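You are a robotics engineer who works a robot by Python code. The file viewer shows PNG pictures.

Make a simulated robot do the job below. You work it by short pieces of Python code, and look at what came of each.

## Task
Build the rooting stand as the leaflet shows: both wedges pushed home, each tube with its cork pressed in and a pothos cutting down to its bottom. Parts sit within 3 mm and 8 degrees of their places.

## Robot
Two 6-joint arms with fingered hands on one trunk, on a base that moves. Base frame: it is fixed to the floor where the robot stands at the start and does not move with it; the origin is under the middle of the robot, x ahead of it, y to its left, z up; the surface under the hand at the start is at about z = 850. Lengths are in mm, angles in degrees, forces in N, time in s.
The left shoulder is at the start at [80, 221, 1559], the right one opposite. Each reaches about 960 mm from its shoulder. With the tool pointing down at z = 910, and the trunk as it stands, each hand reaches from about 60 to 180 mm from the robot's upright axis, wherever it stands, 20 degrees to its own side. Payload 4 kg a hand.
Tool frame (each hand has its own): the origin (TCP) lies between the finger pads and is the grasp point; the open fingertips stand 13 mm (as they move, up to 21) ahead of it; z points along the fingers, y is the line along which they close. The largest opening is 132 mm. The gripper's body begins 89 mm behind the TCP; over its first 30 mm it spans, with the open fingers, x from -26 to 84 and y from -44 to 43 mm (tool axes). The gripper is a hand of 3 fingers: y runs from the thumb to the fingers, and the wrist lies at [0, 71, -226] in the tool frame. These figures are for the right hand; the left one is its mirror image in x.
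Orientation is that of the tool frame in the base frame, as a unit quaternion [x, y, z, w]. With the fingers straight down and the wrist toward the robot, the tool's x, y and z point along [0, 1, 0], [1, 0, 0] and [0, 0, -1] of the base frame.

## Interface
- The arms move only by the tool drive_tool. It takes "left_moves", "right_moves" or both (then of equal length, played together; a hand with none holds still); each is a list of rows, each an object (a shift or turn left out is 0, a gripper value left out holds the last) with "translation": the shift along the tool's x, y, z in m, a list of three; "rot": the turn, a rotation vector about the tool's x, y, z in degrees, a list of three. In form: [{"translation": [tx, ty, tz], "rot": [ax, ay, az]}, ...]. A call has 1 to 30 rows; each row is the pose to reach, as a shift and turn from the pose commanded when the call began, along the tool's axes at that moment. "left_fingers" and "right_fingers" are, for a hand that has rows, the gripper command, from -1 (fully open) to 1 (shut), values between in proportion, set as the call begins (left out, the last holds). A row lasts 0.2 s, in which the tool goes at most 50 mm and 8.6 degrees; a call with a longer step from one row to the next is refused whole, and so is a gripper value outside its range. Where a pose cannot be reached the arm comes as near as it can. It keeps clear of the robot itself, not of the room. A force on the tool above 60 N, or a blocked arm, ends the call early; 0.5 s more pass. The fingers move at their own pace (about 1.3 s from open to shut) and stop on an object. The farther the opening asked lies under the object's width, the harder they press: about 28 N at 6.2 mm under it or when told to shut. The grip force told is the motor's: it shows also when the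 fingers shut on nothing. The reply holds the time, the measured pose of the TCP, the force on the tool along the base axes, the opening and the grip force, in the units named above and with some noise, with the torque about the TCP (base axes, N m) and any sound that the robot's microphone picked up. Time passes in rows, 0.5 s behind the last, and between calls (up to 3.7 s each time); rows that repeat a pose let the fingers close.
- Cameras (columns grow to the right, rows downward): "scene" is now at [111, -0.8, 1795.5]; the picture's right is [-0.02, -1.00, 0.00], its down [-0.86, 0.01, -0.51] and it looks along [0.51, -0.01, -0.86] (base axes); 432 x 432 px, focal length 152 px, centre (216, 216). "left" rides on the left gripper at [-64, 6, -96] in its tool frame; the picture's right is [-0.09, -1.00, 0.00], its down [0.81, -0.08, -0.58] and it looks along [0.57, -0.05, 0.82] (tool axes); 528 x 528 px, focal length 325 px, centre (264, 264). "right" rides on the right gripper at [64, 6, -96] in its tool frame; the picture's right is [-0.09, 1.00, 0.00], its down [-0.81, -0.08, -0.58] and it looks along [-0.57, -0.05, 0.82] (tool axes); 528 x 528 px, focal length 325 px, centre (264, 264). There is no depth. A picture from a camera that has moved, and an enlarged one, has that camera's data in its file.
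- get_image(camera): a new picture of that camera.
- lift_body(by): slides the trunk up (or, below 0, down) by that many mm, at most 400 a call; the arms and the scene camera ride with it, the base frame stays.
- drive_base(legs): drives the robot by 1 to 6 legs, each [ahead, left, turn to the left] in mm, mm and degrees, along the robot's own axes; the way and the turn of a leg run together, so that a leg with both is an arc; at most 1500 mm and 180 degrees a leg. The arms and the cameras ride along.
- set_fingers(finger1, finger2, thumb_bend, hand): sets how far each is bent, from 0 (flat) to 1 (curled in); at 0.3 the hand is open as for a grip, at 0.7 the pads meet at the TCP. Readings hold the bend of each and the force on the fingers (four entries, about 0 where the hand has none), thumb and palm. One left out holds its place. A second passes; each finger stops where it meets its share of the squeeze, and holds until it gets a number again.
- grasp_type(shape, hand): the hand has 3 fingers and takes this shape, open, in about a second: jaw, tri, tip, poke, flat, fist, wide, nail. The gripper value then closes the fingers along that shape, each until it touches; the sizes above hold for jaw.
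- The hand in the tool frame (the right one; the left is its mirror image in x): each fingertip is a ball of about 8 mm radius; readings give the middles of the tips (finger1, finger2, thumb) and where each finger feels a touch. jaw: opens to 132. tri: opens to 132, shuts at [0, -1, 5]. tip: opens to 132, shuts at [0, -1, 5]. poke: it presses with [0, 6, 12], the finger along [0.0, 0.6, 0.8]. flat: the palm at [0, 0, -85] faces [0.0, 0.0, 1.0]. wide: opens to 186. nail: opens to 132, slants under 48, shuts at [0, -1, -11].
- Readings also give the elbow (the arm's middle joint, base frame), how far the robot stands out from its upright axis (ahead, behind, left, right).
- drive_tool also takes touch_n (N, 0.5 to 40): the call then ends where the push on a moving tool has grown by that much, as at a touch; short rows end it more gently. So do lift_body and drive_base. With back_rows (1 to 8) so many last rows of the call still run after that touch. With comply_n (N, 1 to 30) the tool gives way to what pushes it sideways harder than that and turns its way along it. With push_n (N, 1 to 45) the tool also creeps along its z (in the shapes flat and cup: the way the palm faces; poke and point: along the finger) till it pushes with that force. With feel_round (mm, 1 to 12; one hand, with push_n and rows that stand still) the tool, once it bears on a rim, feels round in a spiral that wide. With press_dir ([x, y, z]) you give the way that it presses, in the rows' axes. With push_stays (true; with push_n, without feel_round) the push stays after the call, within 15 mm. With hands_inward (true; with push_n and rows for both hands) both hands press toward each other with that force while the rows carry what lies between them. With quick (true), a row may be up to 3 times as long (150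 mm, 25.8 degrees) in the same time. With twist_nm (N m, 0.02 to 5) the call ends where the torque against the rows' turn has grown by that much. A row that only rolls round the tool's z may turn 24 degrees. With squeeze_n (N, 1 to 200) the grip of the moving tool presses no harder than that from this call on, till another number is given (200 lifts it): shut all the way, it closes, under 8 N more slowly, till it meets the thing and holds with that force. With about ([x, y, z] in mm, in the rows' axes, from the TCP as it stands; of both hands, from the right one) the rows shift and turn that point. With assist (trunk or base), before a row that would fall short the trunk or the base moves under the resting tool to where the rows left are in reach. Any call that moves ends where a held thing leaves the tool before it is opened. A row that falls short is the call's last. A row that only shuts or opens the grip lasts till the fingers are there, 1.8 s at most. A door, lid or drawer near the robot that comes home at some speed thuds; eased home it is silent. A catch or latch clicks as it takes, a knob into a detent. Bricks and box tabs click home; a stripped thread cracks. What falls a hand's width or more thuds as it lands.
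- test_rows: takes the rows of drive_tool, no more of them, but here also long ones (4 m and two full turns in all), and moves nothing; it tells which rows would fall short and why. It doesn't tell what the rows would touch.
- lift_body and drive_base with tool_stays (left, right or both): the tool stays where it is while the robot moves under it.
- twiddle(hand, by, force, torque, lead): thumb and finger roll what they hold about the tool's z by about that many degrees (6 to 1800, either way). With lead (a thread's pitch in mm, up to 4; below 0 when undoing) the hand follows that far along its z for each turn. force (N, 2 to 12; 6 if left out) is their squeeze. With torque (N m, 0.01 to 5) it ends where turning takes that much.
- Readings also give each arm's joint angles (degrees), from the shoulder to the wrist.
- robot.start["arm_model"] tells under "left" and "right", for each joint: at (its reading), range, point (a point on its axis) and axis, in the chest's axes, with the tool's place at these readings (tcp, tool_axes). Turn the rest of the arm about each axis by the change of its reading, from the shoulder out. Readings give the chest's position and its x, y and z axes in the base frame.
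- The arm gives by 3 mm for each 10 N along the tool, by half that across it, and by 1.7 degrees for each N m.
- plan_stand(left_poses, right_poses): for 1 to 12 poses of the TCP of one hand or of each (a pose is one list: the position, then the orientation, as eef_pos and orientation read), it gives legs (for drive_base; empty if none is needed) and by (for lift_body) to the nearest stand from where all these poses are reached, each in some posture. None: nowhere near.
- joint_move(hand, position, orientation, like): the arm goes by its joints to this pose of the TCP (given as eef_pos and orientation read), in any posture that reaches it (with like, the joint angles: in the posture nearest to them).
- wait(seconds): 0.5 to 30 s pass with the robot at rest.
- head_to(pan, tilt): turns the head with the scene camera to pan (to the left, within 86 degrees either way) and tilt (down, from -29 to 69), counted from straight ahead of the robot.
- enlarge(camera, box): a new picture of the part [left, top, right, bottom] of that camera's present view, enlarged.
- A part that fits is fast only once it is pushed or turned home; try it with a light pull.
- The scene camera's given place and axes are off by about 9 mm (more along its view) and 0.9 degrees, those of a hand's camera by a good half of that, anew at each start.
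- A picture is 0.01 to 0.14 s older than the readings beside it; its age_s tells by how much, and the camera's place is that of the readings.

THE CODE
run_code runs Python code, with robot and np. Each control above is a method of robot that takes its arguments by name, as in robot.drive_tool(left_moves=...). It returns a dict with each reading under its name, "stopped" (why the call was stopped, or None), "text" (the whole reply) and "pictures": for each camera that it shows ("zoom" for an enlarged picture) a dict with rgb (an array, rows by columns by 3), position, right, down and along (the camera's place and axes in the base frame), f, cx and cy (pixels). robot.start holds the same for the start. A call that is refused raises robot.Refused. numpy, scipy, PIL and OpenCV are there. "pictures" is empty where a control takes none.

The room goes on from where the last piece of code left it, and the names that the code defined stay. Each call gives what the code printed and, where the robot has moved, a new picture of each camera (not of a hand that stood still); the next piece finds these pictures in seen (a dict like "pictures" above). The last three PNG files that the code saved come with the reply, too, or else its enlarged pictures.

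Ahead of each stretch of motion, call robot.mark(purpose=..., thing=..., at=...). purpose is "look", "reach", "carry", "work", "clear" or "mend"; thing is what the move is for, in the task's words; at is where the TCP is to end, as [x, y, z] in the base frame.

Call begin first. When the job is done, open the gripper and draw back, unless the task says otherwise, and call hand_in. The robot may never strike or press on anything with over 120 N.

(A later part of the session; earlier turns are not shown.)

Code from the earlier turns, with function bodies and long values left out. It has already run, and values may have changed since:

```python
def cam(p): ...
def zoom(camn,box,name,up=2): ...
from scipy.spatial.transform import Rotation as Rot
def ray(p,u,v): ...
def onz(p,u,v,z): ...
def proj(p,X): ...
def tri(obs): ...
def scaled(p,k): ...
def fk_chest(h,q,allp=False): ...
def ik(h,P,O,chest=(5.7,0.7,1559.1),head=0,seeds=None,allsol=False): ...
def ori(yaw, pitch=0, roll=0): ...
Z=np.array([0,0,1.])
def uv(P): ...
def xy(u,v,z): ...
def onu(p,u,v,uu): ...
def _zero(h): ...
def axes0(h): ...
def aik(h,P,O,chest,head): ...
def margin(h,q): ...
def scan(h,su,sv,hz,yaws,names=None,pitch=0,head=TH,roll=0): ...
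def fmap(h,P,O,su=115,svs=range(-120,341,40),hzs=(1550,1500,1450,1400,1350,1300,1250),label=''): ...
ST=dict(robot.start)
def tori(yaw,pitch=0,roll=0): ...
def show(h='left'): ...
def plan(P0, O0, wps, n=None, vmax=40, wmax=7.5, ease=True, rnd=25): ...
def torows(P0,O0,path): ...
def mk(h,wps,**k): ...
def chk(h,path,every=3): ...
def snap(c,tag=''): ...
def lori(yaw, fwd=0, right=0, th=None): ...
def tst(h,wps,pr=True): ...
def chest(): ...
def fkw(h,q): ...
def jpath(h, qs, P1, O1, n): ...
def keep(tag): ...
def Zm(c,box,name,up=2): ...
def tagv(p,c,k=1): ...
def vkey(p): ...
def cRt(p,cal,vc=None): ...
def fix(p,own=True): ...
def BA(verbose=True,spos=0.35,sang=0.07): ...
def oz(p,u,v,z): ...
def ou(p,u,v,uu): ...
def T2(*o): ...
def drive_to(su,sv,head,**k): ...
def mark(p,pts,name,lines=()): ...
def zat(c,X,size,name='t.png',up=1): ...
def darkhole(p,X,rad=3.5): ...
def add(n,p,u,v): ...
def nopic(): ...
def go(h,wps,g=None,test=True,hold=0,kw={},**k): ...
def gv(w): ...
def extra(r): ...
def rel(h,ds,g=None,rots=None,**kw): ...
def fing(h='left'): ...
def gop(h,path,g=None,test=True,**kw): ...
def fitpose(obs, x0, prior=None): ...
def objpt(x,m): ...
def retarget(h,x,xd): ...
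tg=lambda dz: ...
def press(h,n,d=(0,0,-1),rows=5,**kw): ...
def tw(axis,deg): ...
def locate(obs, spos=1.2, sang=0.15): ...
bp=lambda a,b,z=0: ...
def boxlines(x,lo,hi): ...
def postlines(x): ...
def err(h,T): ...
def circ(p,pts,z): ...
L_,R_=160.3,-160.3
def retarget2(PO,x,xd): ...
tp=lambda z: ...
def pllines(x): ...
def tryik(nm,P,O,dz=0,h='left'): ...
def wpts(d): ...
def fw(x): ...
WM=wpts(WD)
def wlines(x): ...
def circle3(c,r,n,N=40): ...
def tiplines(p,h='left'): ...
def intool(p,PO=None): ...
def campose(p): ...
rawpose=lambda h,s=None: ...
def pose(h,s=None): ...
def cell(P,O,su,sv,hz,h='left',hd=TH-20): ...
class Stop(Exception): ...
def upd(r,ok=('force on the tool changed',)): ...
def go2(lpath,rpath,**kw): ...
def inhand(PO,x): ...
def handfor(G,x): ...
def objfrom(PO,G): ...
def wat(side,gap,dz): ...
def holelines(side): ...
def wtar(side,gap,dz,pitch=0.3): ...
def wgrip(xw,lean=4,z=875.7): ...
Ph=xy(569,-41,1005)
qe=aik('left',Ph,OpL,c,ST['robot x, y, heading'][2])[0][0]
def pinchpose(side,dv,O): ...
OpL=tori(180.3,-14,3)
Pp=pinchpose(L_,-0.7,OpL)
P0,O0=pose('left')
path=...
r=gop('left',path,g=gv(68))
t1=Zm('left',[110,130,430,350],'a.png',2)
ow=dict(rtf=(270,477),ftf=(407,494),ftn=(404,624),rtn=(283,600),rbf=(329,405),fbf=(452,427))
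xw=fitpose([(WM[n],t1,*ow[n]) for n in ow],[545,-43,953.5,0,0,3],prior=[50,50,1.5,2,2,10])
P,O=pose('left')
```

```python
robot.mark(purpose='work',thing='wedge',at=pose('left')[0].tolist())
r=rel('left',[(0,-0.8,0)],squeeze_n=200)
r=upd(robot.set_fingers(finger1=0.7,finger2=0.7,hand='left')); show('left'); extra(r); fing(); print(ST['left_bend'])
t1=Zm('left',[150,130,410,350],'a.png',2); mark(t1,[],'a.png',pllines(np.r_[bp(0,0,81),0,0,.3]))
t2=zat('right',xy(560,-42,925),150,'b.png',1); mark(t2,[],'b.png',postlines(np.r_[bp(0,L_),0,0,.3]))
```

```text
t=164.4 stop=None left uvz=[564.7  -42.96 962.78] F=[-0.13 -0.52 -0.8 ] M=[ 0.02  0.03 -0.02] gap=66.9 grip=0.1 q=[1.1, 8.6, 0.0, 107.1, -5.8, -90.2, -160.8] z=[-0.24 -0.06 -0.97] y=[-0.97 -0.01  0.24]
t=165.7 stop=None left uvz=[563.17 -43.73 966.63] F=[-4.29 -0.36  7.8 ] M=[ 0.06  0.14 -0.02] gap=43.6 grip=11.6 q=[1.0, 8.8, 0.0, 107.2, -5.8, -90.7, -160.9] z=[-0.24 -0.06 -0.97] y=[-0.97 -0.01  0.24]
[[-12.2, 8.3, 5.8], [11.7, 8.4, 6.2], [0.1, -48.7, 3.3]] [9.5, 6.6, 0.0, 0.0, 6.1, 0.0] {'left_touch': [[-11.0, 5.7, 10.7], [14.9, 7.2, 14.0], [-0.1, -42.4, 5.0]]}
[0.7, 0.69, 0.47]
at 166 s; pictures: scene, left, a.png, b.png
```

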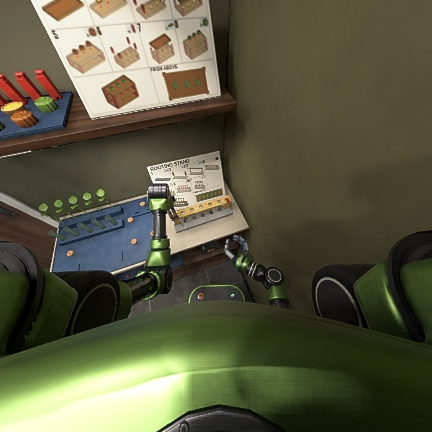

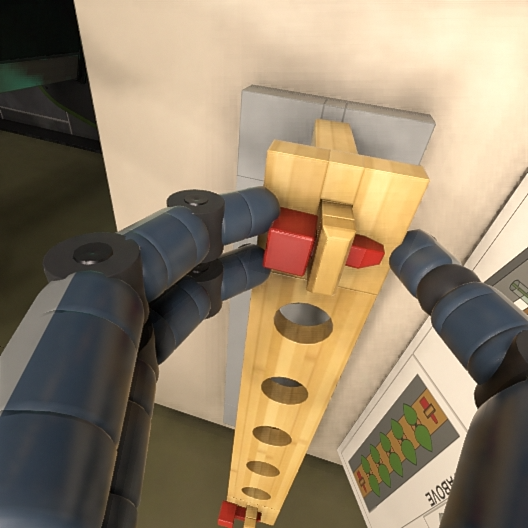

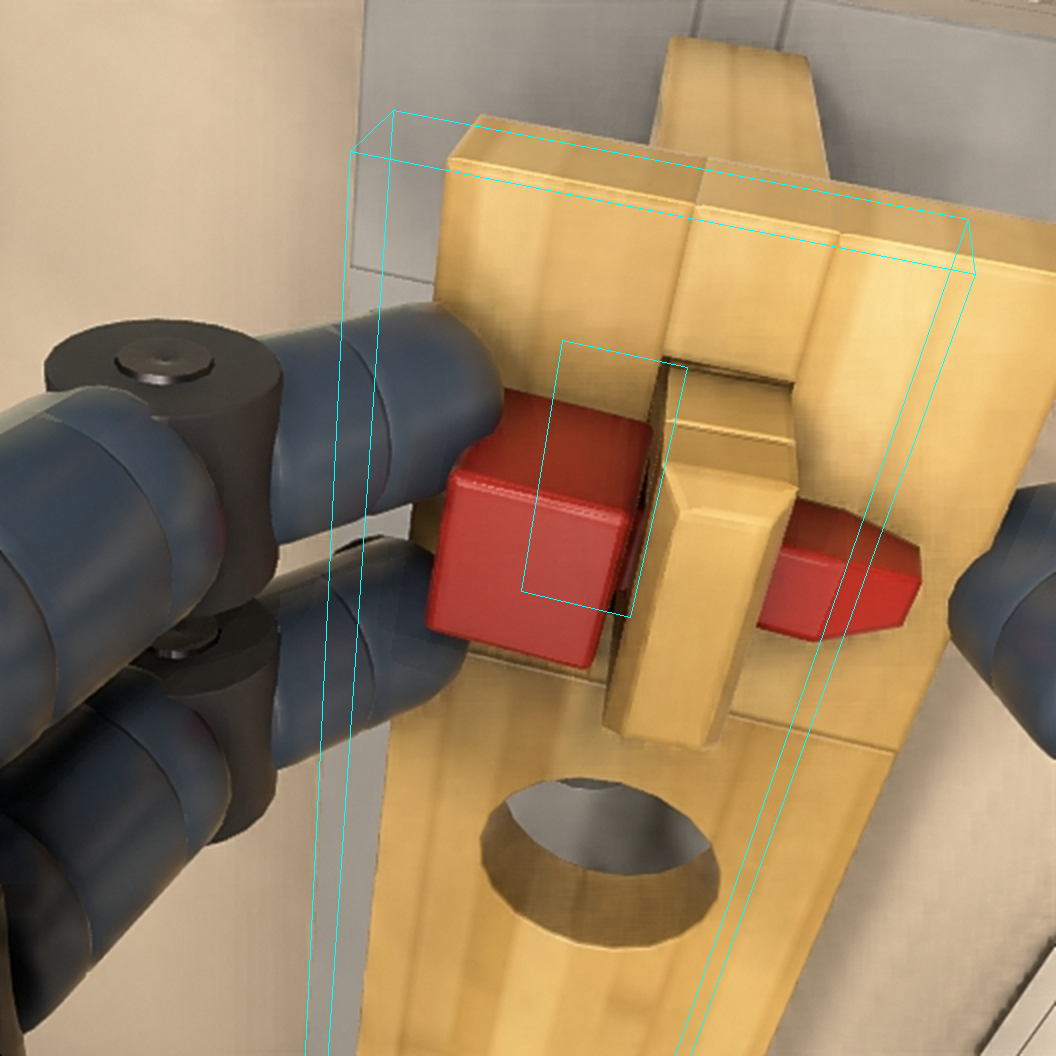

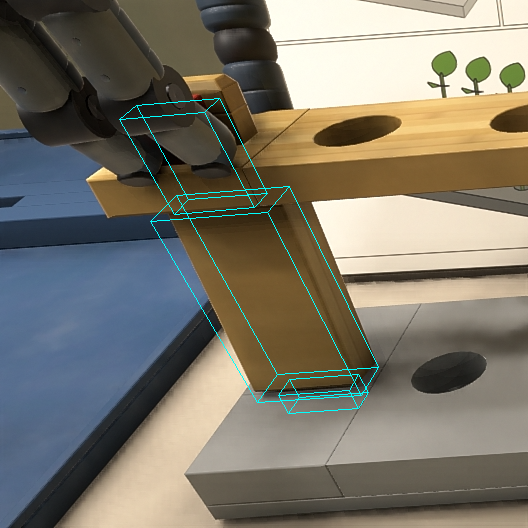

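```python
r=upd(robot.set_fingers(thumb_bend=0.51,hand='left')); show('left'); extra(r); fing(); print(ST['left_bend'])
t1=Zm('left',[150,130,410,350],'a.png',2); mark(t1,[],'a.png',pllines(np.r_[bp(0,0,81),0,0,.3]))
t2=zat('right',xy(560,-42,925),150,'b.png',1); mark(t2,[],'b.png',postlines(np.r_[bp(0,L_),0,0,.3]))
```

```text
t=166.9 stop=None left uvz=[563.5  -44.14 965.59] F=[ 0.82 -0.9   3.2 ] M=[0.   0.05 0.05] gap=42.8 grip=8.7 q=[1.0, 8.7, 0.0, 107.1, -5.9, -90.4, -160.8] z=[-0.24 -0.06 -0.97] y=[-0.97 -0.01  0.24]
[[-12.6, 17.3, 7.4], [12.1, 9.5, 4.8], [-0.5, -38.8, 4.0]] [6.8, 4.0, 0.0, 0.1, 6.8, 0.1] {'left_touch': [[-11.3, 14.7, 9.1], [5.6, 11.1, 8.8], [0.1, -31.9, 5.8]]}
[0.63, 0.69, 0.52]
at 167 s; pictures: scene, a.png, b.png
```

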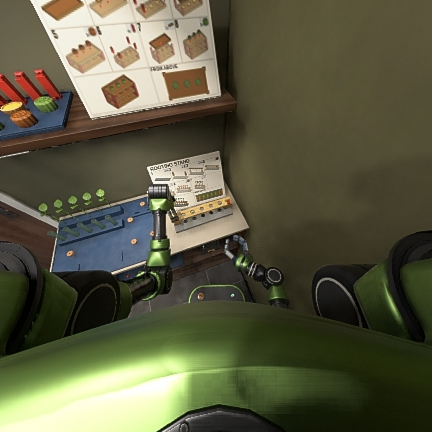

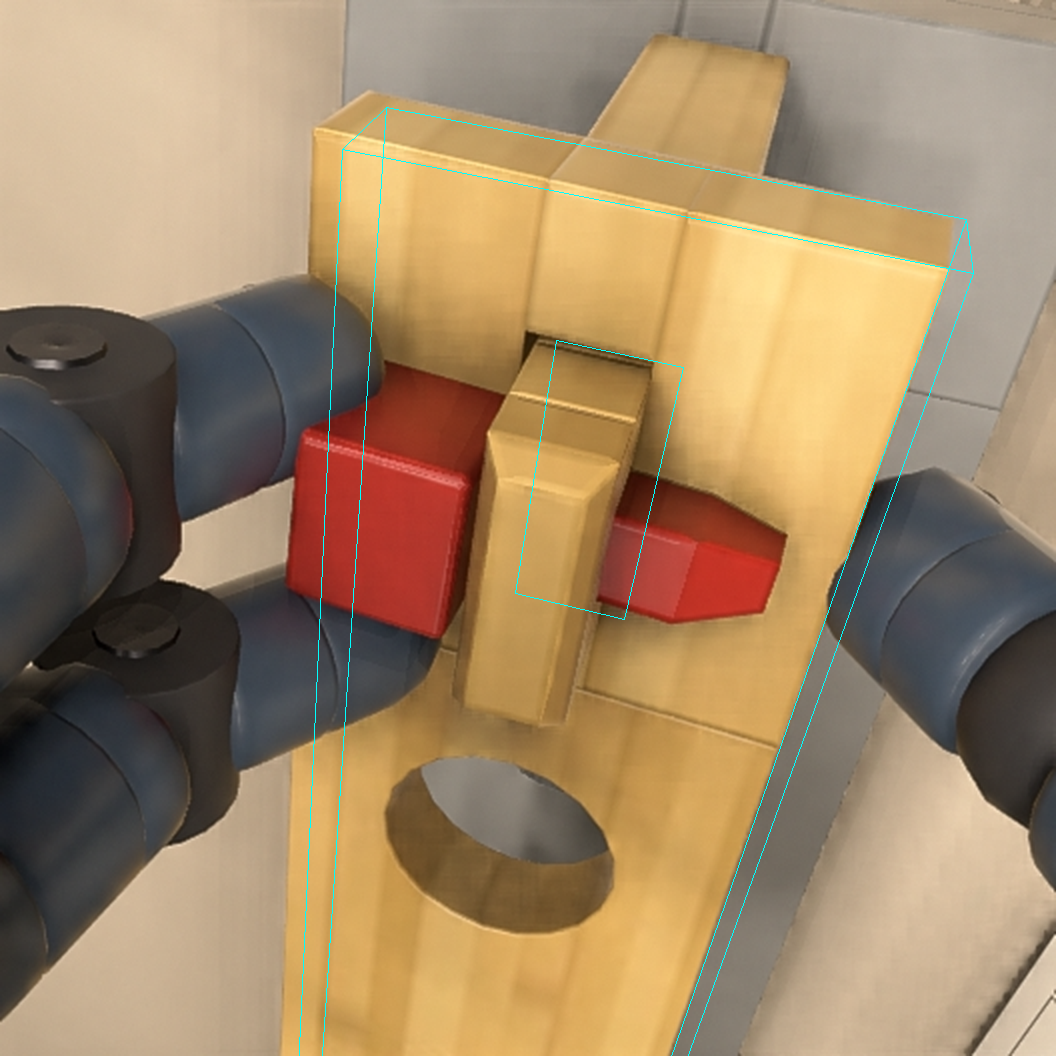

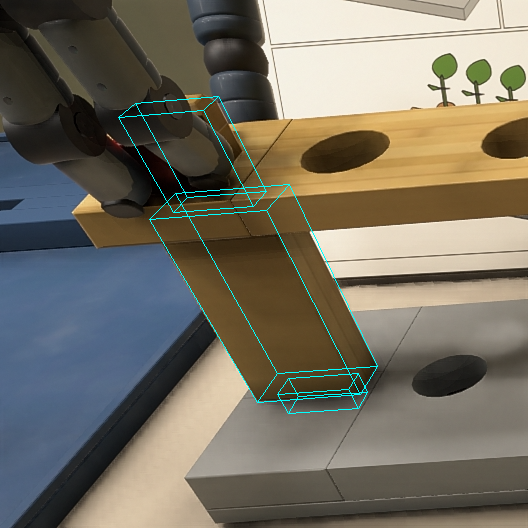

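```python
def squeezepose(side,O,um=4.0):
    mid=bp(um,side,83.4)
    return xy(*mid)-O@np.array([0,-0.3,4.3])
OpL=tori(180.3,-16.5,2); Pp=squeezepose(L_,OpL); print(uv(Pp))
P0,O0=pose('left')
path=[(P0+(Pp-P0)*t+Z*d,OpL) for t,d in((0.1,0),(0.5,1),(1,0),(1,-1))]
r=gop('left',path,g=gv(56)); fing()
t1=Zm('left',[130,130,390,350],'a.png',2); mark(t1,[],'a.png',tiplines(t1)+wlines(wat(L_,0,0))+pllines(np.r_[bp(0,0,81),0,0,.3]))
```

```text
[574.84 -42.23 960.06]
t=168.3 stop=None left uvz=[574.73 -43.29 957.71] F=[-0.21 -0.73 -0.5 ] M=[0.02 0.   0.  ] gap=64.6 grip=0.1 q=[1.4, 11.5, 0.0, 102.2, -6.0, -90.9, -161.9] z=[-0.28 -0.03 -0.96] y=[-0.96 -0.    0.28]
[[-12.2, 39.0, 5.2], [12.7, 40.0, 4.8], [-0.5, -42.4, 4.3]] [0.0, 0.0, 0.1, 0.0, 0.1, 0.1] {'left_touch': [[-11.3, 14.7, 9.1], [5.6, 11.1, 8.8], [0.1, -31.9, 5.8]]}
at 169 s; pictures: scene, left, a.png
```

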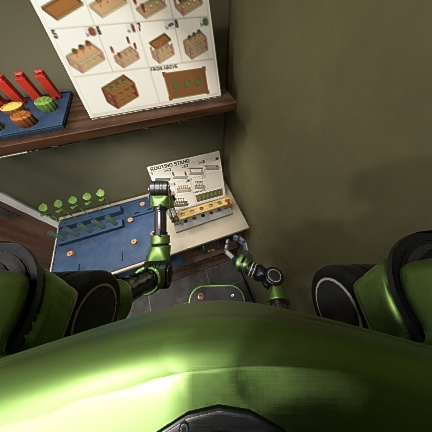

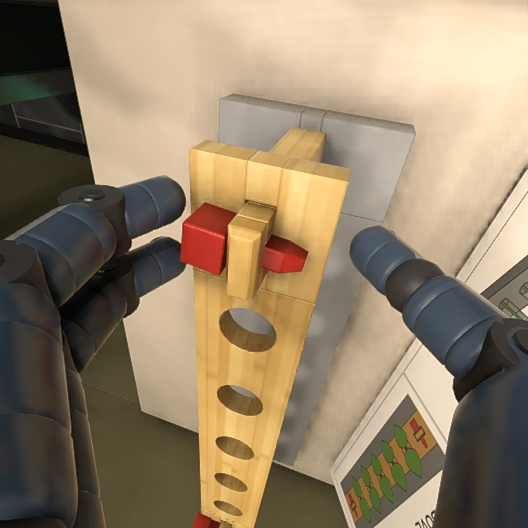

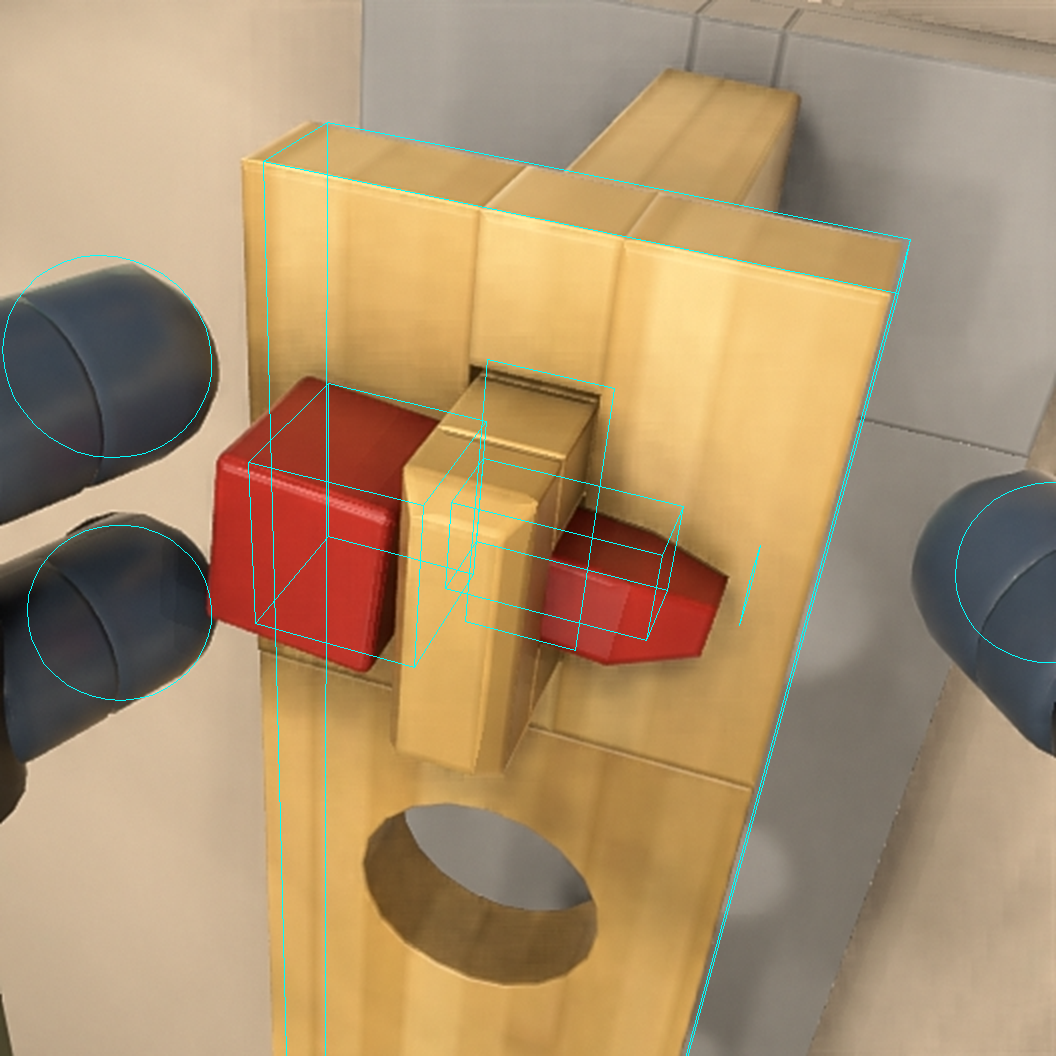

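```python
ow=dict(rtf=(217,456),ftf=(394,512),ftn=(370,673),rtn=(206,612),rbf=(308,374),ttf=(628,587),ttn=(612,664),etf=(716,605),etn=(700,657))
xw=fitpose([(WM[n],t1,*ow[n]) for n in ow],[556,-43,953.5,0,0,-3],prior=[50,50,1.5,2,2,10])
P,O=pose('left'); bk=O.T@(xy(*objpt(xw,(-7.2,0,10)))-P); ed=O.T@(xy(*oz(t1,818,545,xw[2]))-6*Z-P); print('back',bk,'edge',ed)
d=O@np.array([bk[0],(bk[1]+4+ed[1]-6.5)/2+0.3,(bk[2]-5+ed[2]-3.3)/2]); print(uv(d))
r=rel('left',[tuple(uv(d))]*2)
r=rel('left',[(0,0,0)]*6,g=1.0); fing()
t1=Zm('left',[130,130,390,350],'a.png',2)
```

```text
fit [555.79 -41.5  955.76   0.09  -0.91  -5.11] res [ 1. -3. -1.  2. -0. -1.  5.  2. -3.  0.  2. -5. -6.  0.  0.  5.  0. -1.]
back [-2.63 27.57 -0.28] edge [ -6.21 -20.61   1.88]
[-1.51  2.72  3.86]
t=169.1 stop=None left uvz=[573.99 -39.04 958.86] F=[ 0.01 -0.1  -0.2 ] M=[0.   0.   0.03] gap=56.7 grip=0.0 q=[1.7, 11.4, 0.0, 102.9, -5.9, -91.5, -162.2] z=[-0.29 -0.03 -0.96] y=[-0.96 -0.01  0.29]
t=171.3 stop=None left uvz=[573.11 -39.82 959.2 ] F=[0.33 0.55 0.1 ] M=[-0.08 -0.01 -0.01] gap=39.7 grip=28.4 q=[1.7, 11.3, 0.0, 103.0, -5.8, -91.5, -162.3] z=[-0.29 -0.03 -0.96] y=[-0.96 -0.01  0.29]
[[-12.5, 29.5, 5.4], [11.8, 25.2, 4.5], [-0.4, -25.2, 1.8]] [19.4, 18.6, 0.0, 0.0, 23.8, 0.0] {'left_touch': [[-6.2, 28.4, 11.9], [6.9, 24.9, 9.4], [0.3, -19.0, 3.5]]}
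at 171 s; pictures: scene, left, a.png
```

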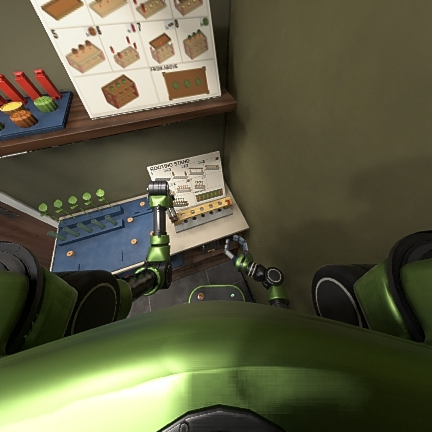

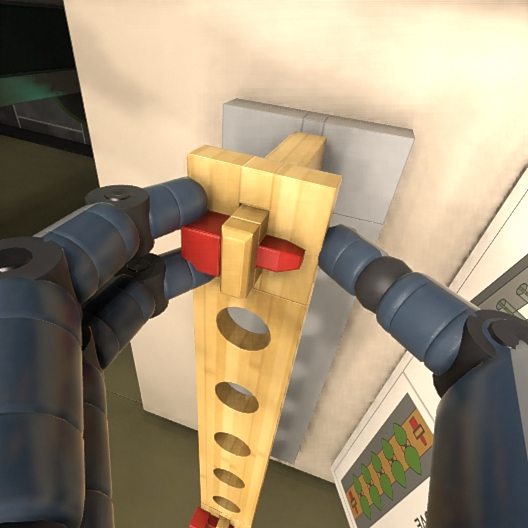

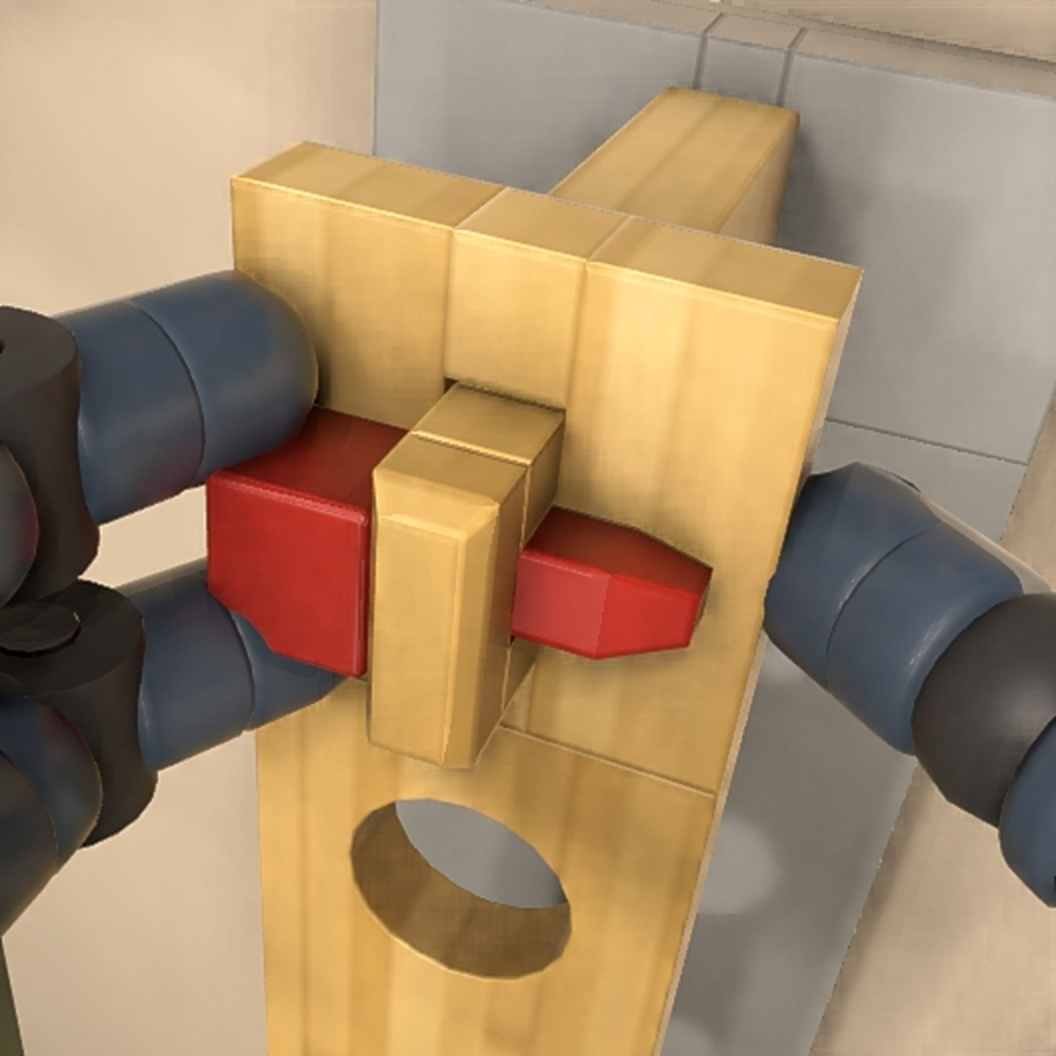

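```python
robot.mark(purpose='clear',thing='wedge',at=(pose('left')[0]+Z*45).tolist())
r=rel('left',[(3,0,0),(3.5,0,0),(3.5,0,1),(3,0,10),(2,0,28),(0,-4,44)],g=gv(68))
t1=Zm('left',[190,110,370,290],'a.png',2); mark(t1,[],'a.png',pllines(np.r_[bp(0,0,81),0,0,.3]))
t2=zat('right',xy(560,-42,925),150,'b.png',1); mark(t2,[],'b.png',postlines(np.r_[bp(0,L_),0,0,.3])+pllines(np.r_[bp(0,0,81),0,0,.3]))
```

```text
t=173.1 stop=None left uvz=[ 573.64  -42.12 1002.15] F=[-0.25 -0.44  0.7 ] M=[-0.    0.01  0.  ] gap=67.9 grip=0.0 q=[1.3, 13.7, 0.0, 107.3, -6.2, -98.2, -162.7] z=[-0.28 -0.03 -0.96] y=[-0.96 -0.01  0.29]
at 173 s; pictures: scene, left, a.png, b.png
```

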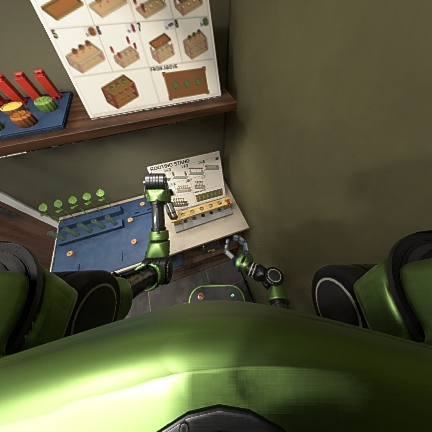

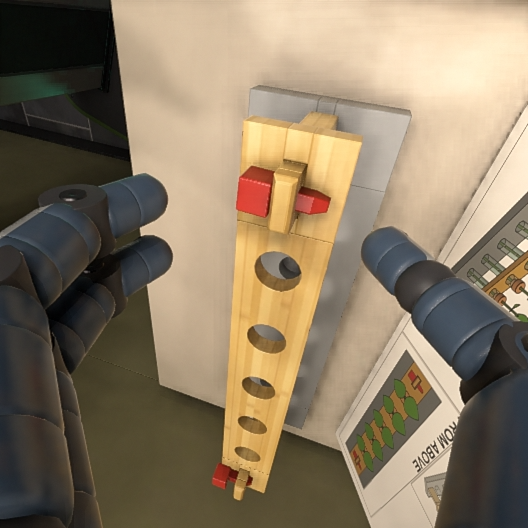

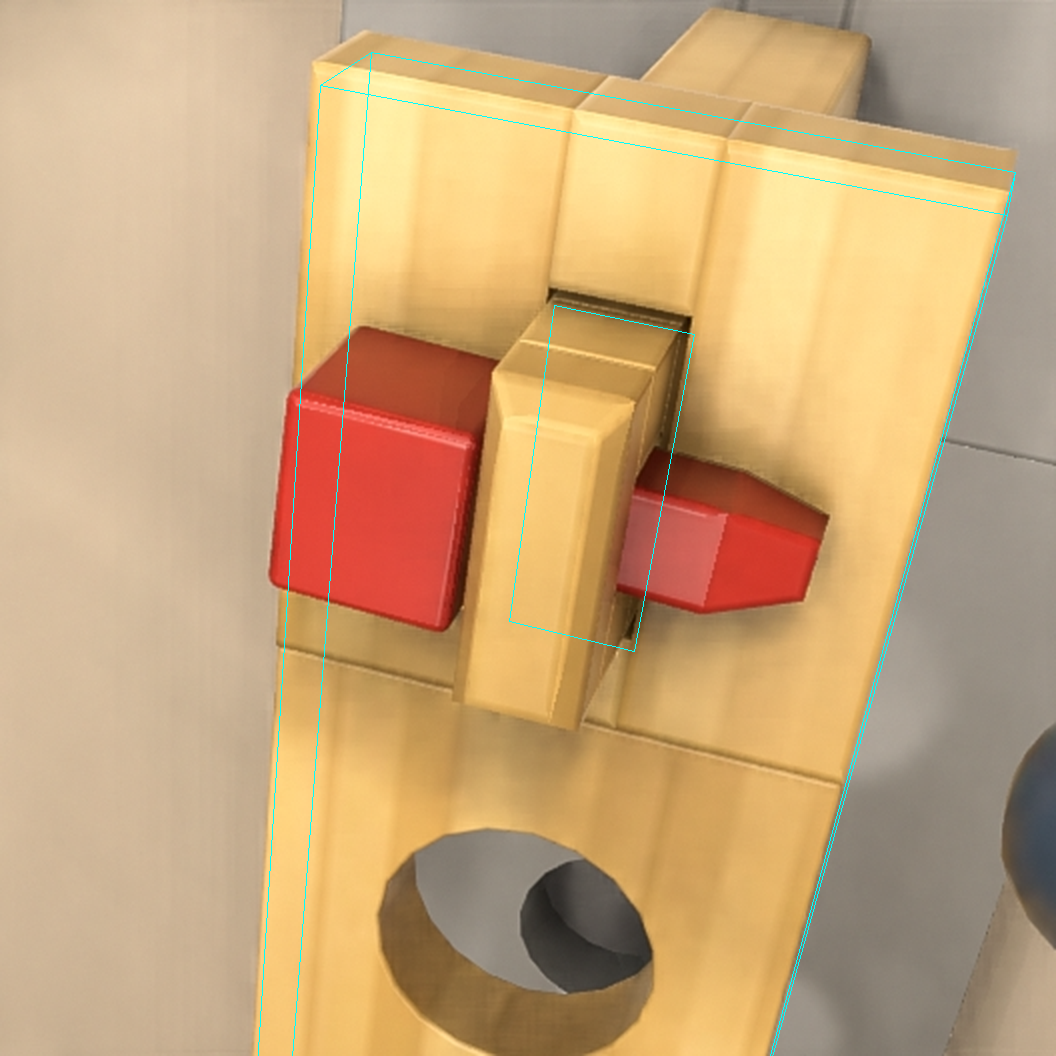

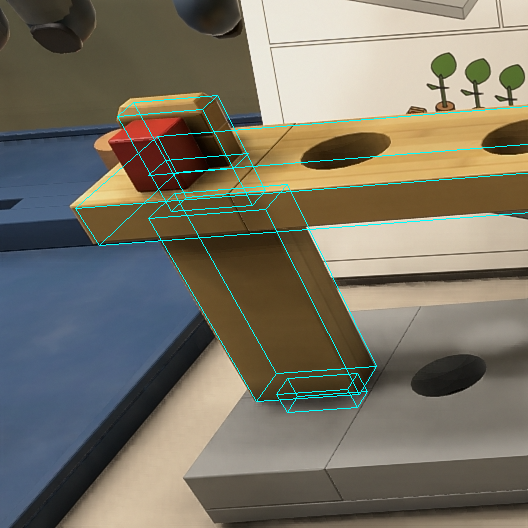

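```python
OpR=tori(180.3,-15,6); Pp=xy(*bp(6.5,R_+0.4,81+5.2)); print(uv(Pp))
robot.mark(purpose='reach',thing='wedge',at=Pp.tolist())
path=plan(*pose('left'),[(xy(575,-330,1006),OpR),(Pp+Z*32,OpR)],rnd=15)+[(Pp+Z*d,OpR) for d in(22,12,5,2)]
r=gop('left',path,g=gv(84)); fing()
t1=Zm('left',[130,130,390,350],'a.png',2); mark(t1,[],'a.png',tiplines(t1)+wlines(wat(R_,10,0))+pllines(np.r_[bp(0,0,81),0,0,.3]))
```

```text
[ 578.09 -362.56  958.65]
t=176.6 stop=None left uvz=[ 576.29 -365.61  963.43] F=[-0.22 -0.63  0.1 ] M=[-0.02 -0.    0.  ] gap=83.9 grip=0.0 q=[-27.4, 38.2, 0.0, 61.4, -15.0, -78.9, -129.8] z=[-0.26 -0.11 -0.96] y=[-0.97 -0.    0.26]
[[-12.0, 49.7, 5.1], [12.7, 50.4, 5.7], [-0.2, -50.5, 4.0]] [0.1, 0.1, 0.0, 0.0, 0.0, 0.0] {'left_touch': [[-6.2, 28.4, 11.9], [6.9, 24.9, 9.4], [0.3, -19.0, 3.5]]}
at 177 s; pictures: scene, left, a.png
```

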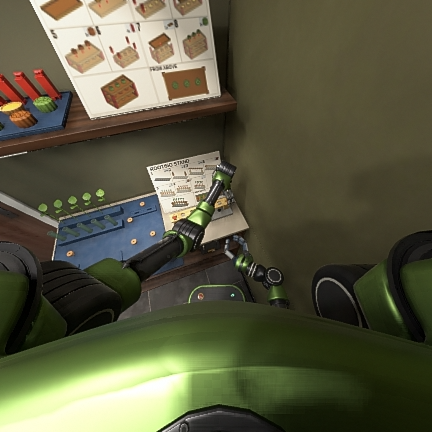

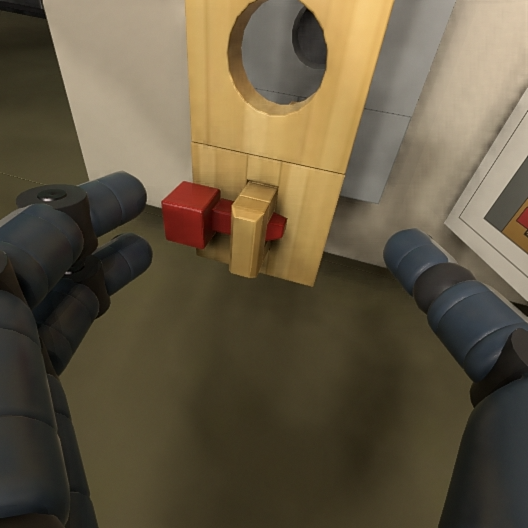

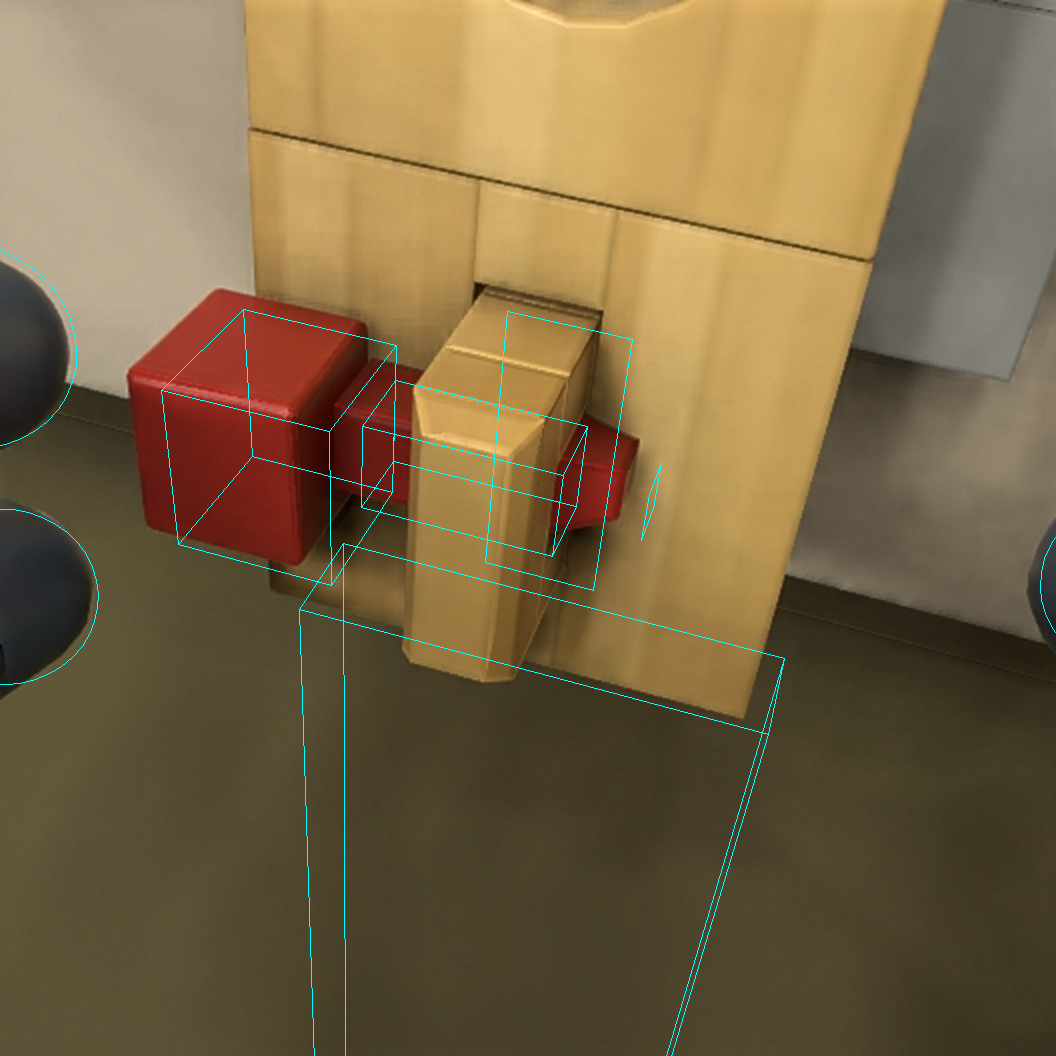

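```python
xe=fitpose([((-25,22,0),t1,248,128),((25,22,0),t1,873,262),((-25,-25.8,0),t1,270,589),((25,-25.8,0),t1,745,718),((-5.4,13.4,0),t1,475,283),((5.4,13.4,0),t1,603,311)],np.r_[bp(0,R_,81),0,0,.3],prior=[9,9,3,.3,.3,.3])
ow=dict(rtf=(126,373),ftf=(297,416),ftn=(299,567),rtn=(147,524),rbf=(219,286),fbf=(368,324))
xw=fitpose([(WM[n],t1,*ow[n]) for n in ow],[549,-363,xe[2],0,0,0],prior=[50,50,.2,1,1,10])
hb=objpt(xw,(-7.2,0,0)); tgt=np.array([xe[0]+6.5,hb[1]+0.45,xe[2]+5.2]); d=tgt-uv(pose('left')[0]); print(hb,tgt,d)
robot.mark(purpose='work',thing='wedge',at=xy(*tgt).tolist())
r=rel('left',[tuple(d)]*2)
r=rel('left',[(0,0,0)]*6,g=1.0); fing()
t1=Zm('left',[130,130,390,350],'a.png',2)
t2=zat('right',xy(560,-363,925),140,'b.png',1); mark(t2,[],'b.png',postlines(np.r_[bp(0,R_),0,0,.3])+pllines(np.r_[bp(0,0,81),0,0,.3]))
```

```text
fit [ 568.92 -360.48  954.46   -0.05   -0.08    0.23] res [-0.  1.  0.  1.  0.  1. -0. -1.  0. -1. -0. -1.]
fit [ 547.2  -360.95  954.4     1.57   -0.64   -0.7 ] res [ 1. -3. -1. -1.  1.  2. -0.  1. -4. -0.  1.  1.]
[ 540.   -360.86  954.32] [ 575.42 -360.41  959.66] [-0.88  5.2  -3.77]
t=177.2 stop=None left uvz=[ 576.65 -360.25  958.93] F=[ 0.65  0.39 -0.4 ] M=[ 0.   -0.02 -0.04] gap=83.9 grip=0.0 q=[-27.1, 37.2, 0.0, 62.7, -14.9, -79.0, -130.1] z=[-0.26 -0.11 -0.96] y=[-0.97 -0.    0.26]
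t=180.4 stop=None left uvz=[ 576.94 -360.68  958.6 ] F=[-0.34 -0.45 -0.5 ] M=[-0.05  0.    0.06] gap=36.8 grip=28.1 q=[-27.1, 37.2, 0.0, 62.6, -14.8, -78.9, -130.1] z=[-0.26 -0.11 -0.96] y=[-0.97 -0.    0.26]
[[-12.5, 31.2, 5.6], [12.0, 20.8, 2.8], [0.1, -21.8, 2.3]] [17.7, 15.5, 0.0, 0.0, 23.8, 0.1] {'left_touch': [[-7.8, 31.0, 12.5], [8.0, 20.1, 6.0], [0.1, -17.1, 3.2]]}
at 180 s; pictures: scene, left, a.png, b.png
```

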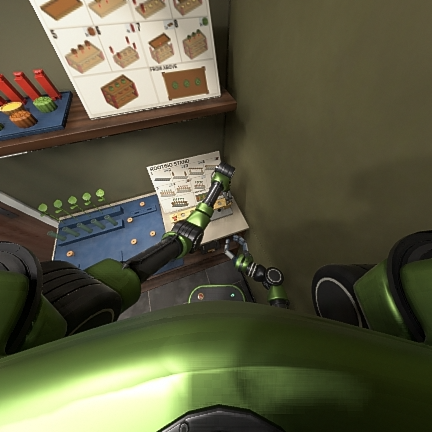

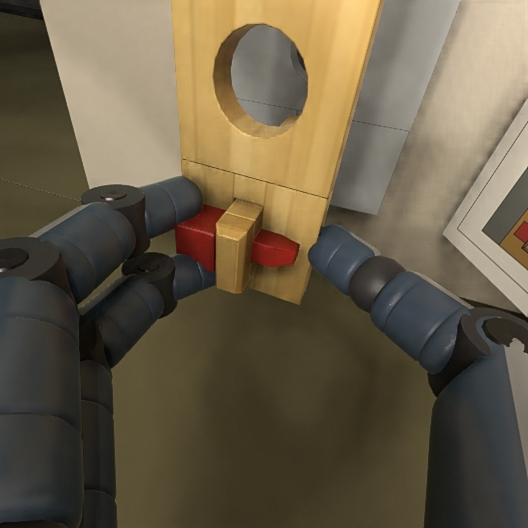

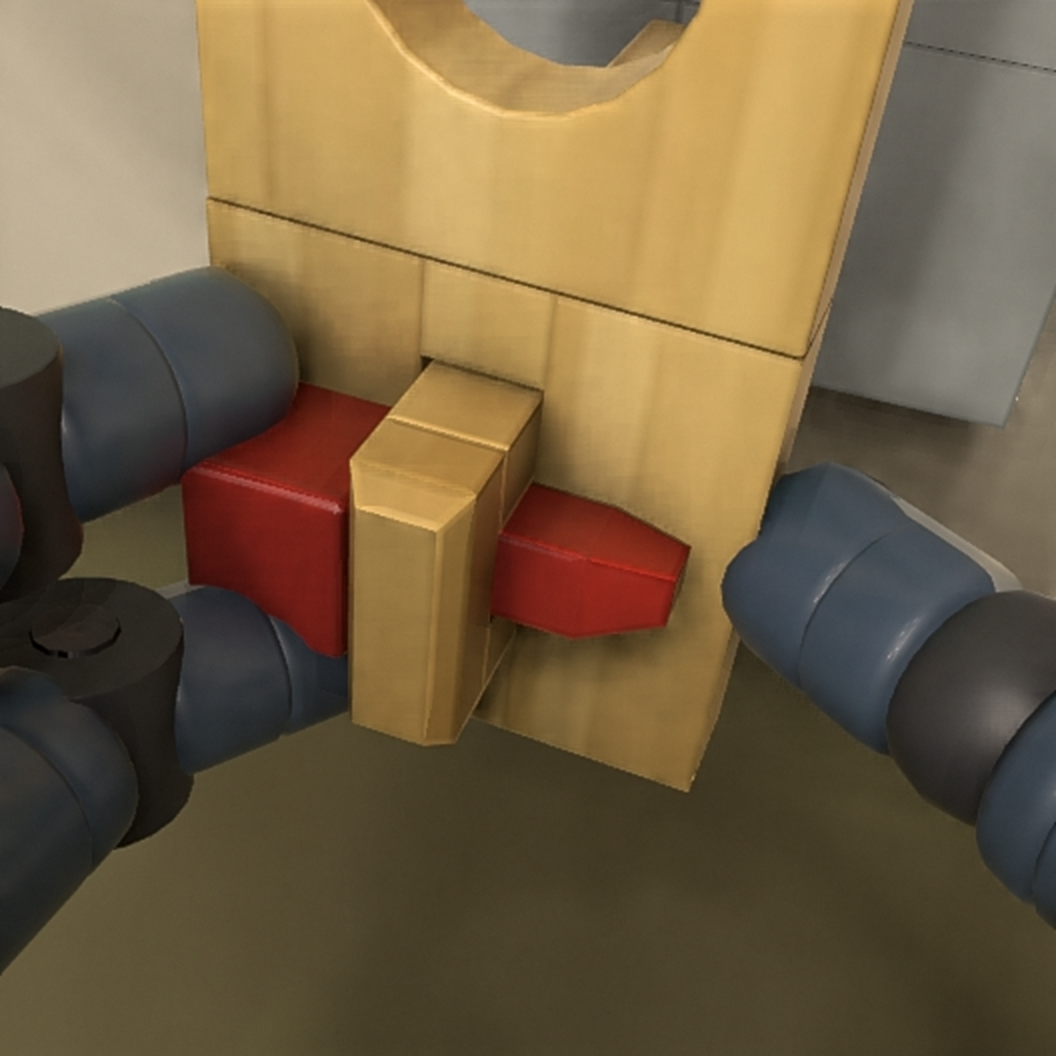

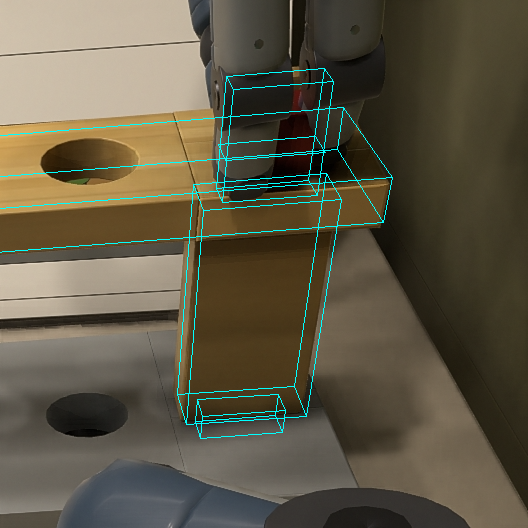

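```python
import inspect
robot.mark(purpose='clear',thing='right wedge',at=xy(577,-356.7,1003).tolist())
r=rel('left',[(2,0,0),(2,0,0),(2,0,1),(2,0,10),(2,0,28),(0,4,44)],g=gv(68))
fing()
pa=zat('right',xy(*bp(0,0,60)),300,'a.png',3)
pb=zat('left',xy(*bp(0,R_,85)),220,'b.png',4)
```

```text
t=182.1 stop=None left uvz=[ 576.6  -354.1  1004.69] F=[-0.35  0.36  0.1 ] M=[-0.02 -0.    0.02] gap=67.9 grip=0.1 q=[-26.8, 37.6, 0.0, 69.4, -14.6, -85.7, -132.2] z=[-0.26 -0.11 -0.96] y=[-0.97 -0.    0.26]
[[-11.9, 42.7, 5.1], [11.8, 41.5, 4.4], [0.4, -43.0, 3.1]] [0.1, 0.0, 0.0, 0.0, 0.0, 0.0] {'left_touch': [[-7.8, 31.0, 12.5], [8.0, 20.1, 6.0], [0.1, -17.1, 3.2]]}
at 182 s; pictures: scene, left, a.png
```

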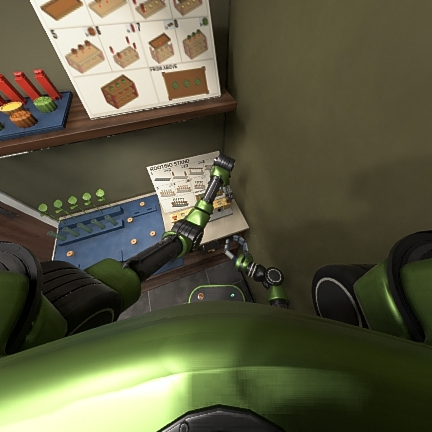

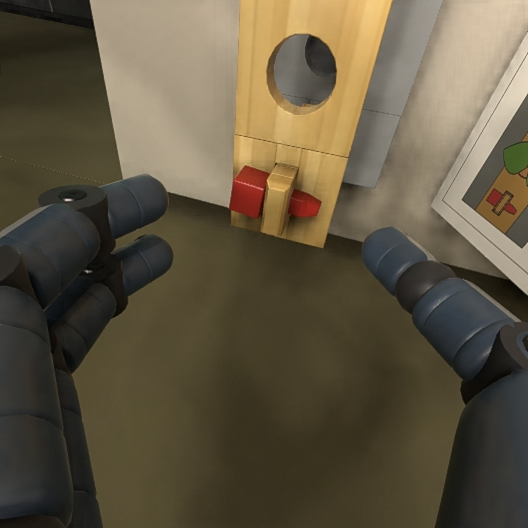

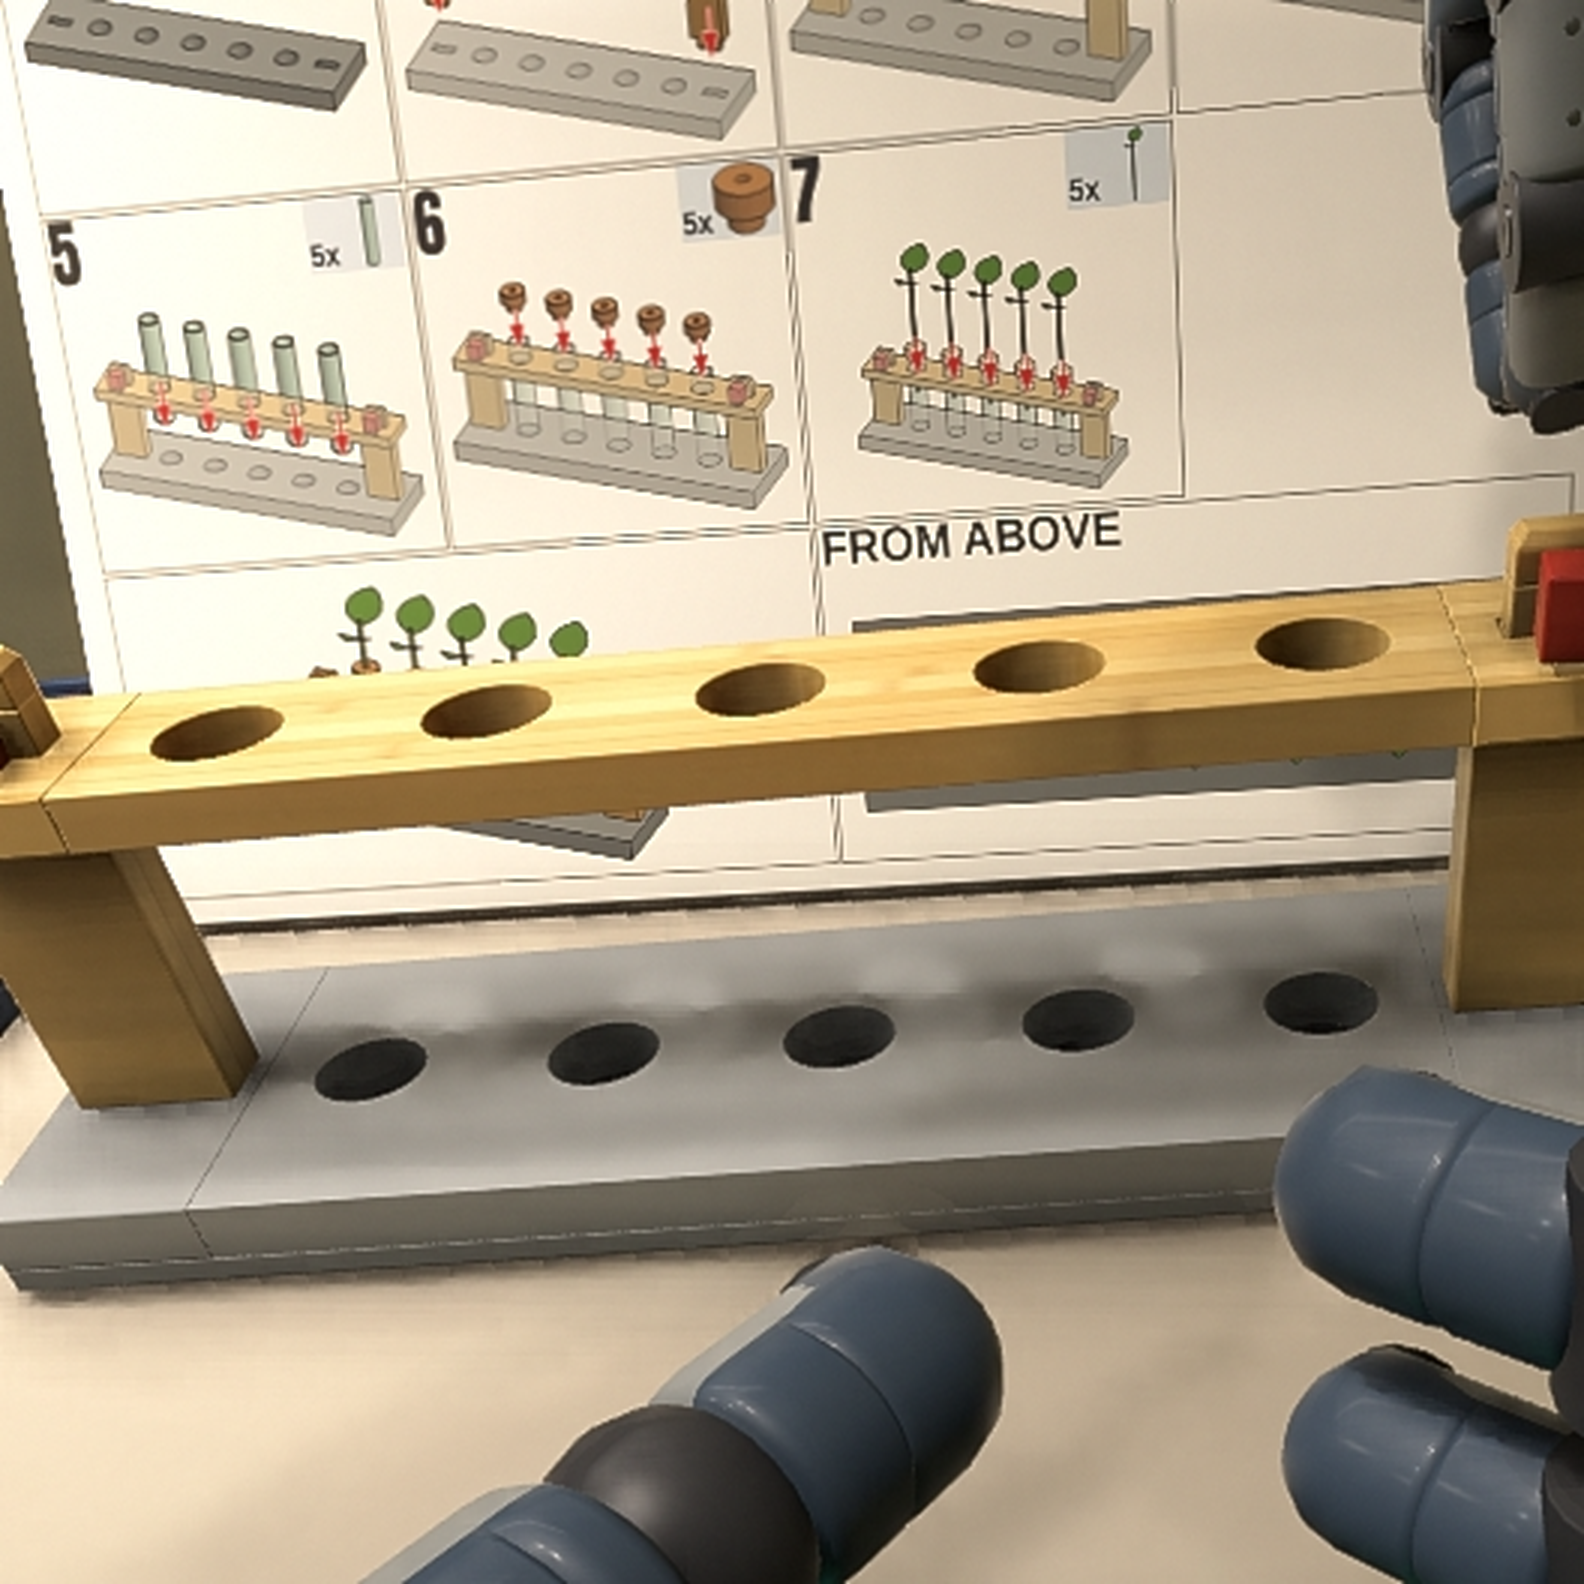

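```python
pa=zat('right',xy(*bp(0,0,60)),440,'a.png',2)
Ls=[]
HB=[112.1,56.05,0,-56.05,-112.1]
for b in HB:
    Ls.append(circle3(xy(*bp(0,b,81)),13.25,Z)); Ls.append(circle3(xy(*bp(0,b,0)),12.5,Z))
mark(pa,[],'a.png',Ls)
pb=zat('left',xy(*bp(0,R_,85)),220,'b.png',2)
```

```text
at 182 s; pictures: a.png, b.png
```

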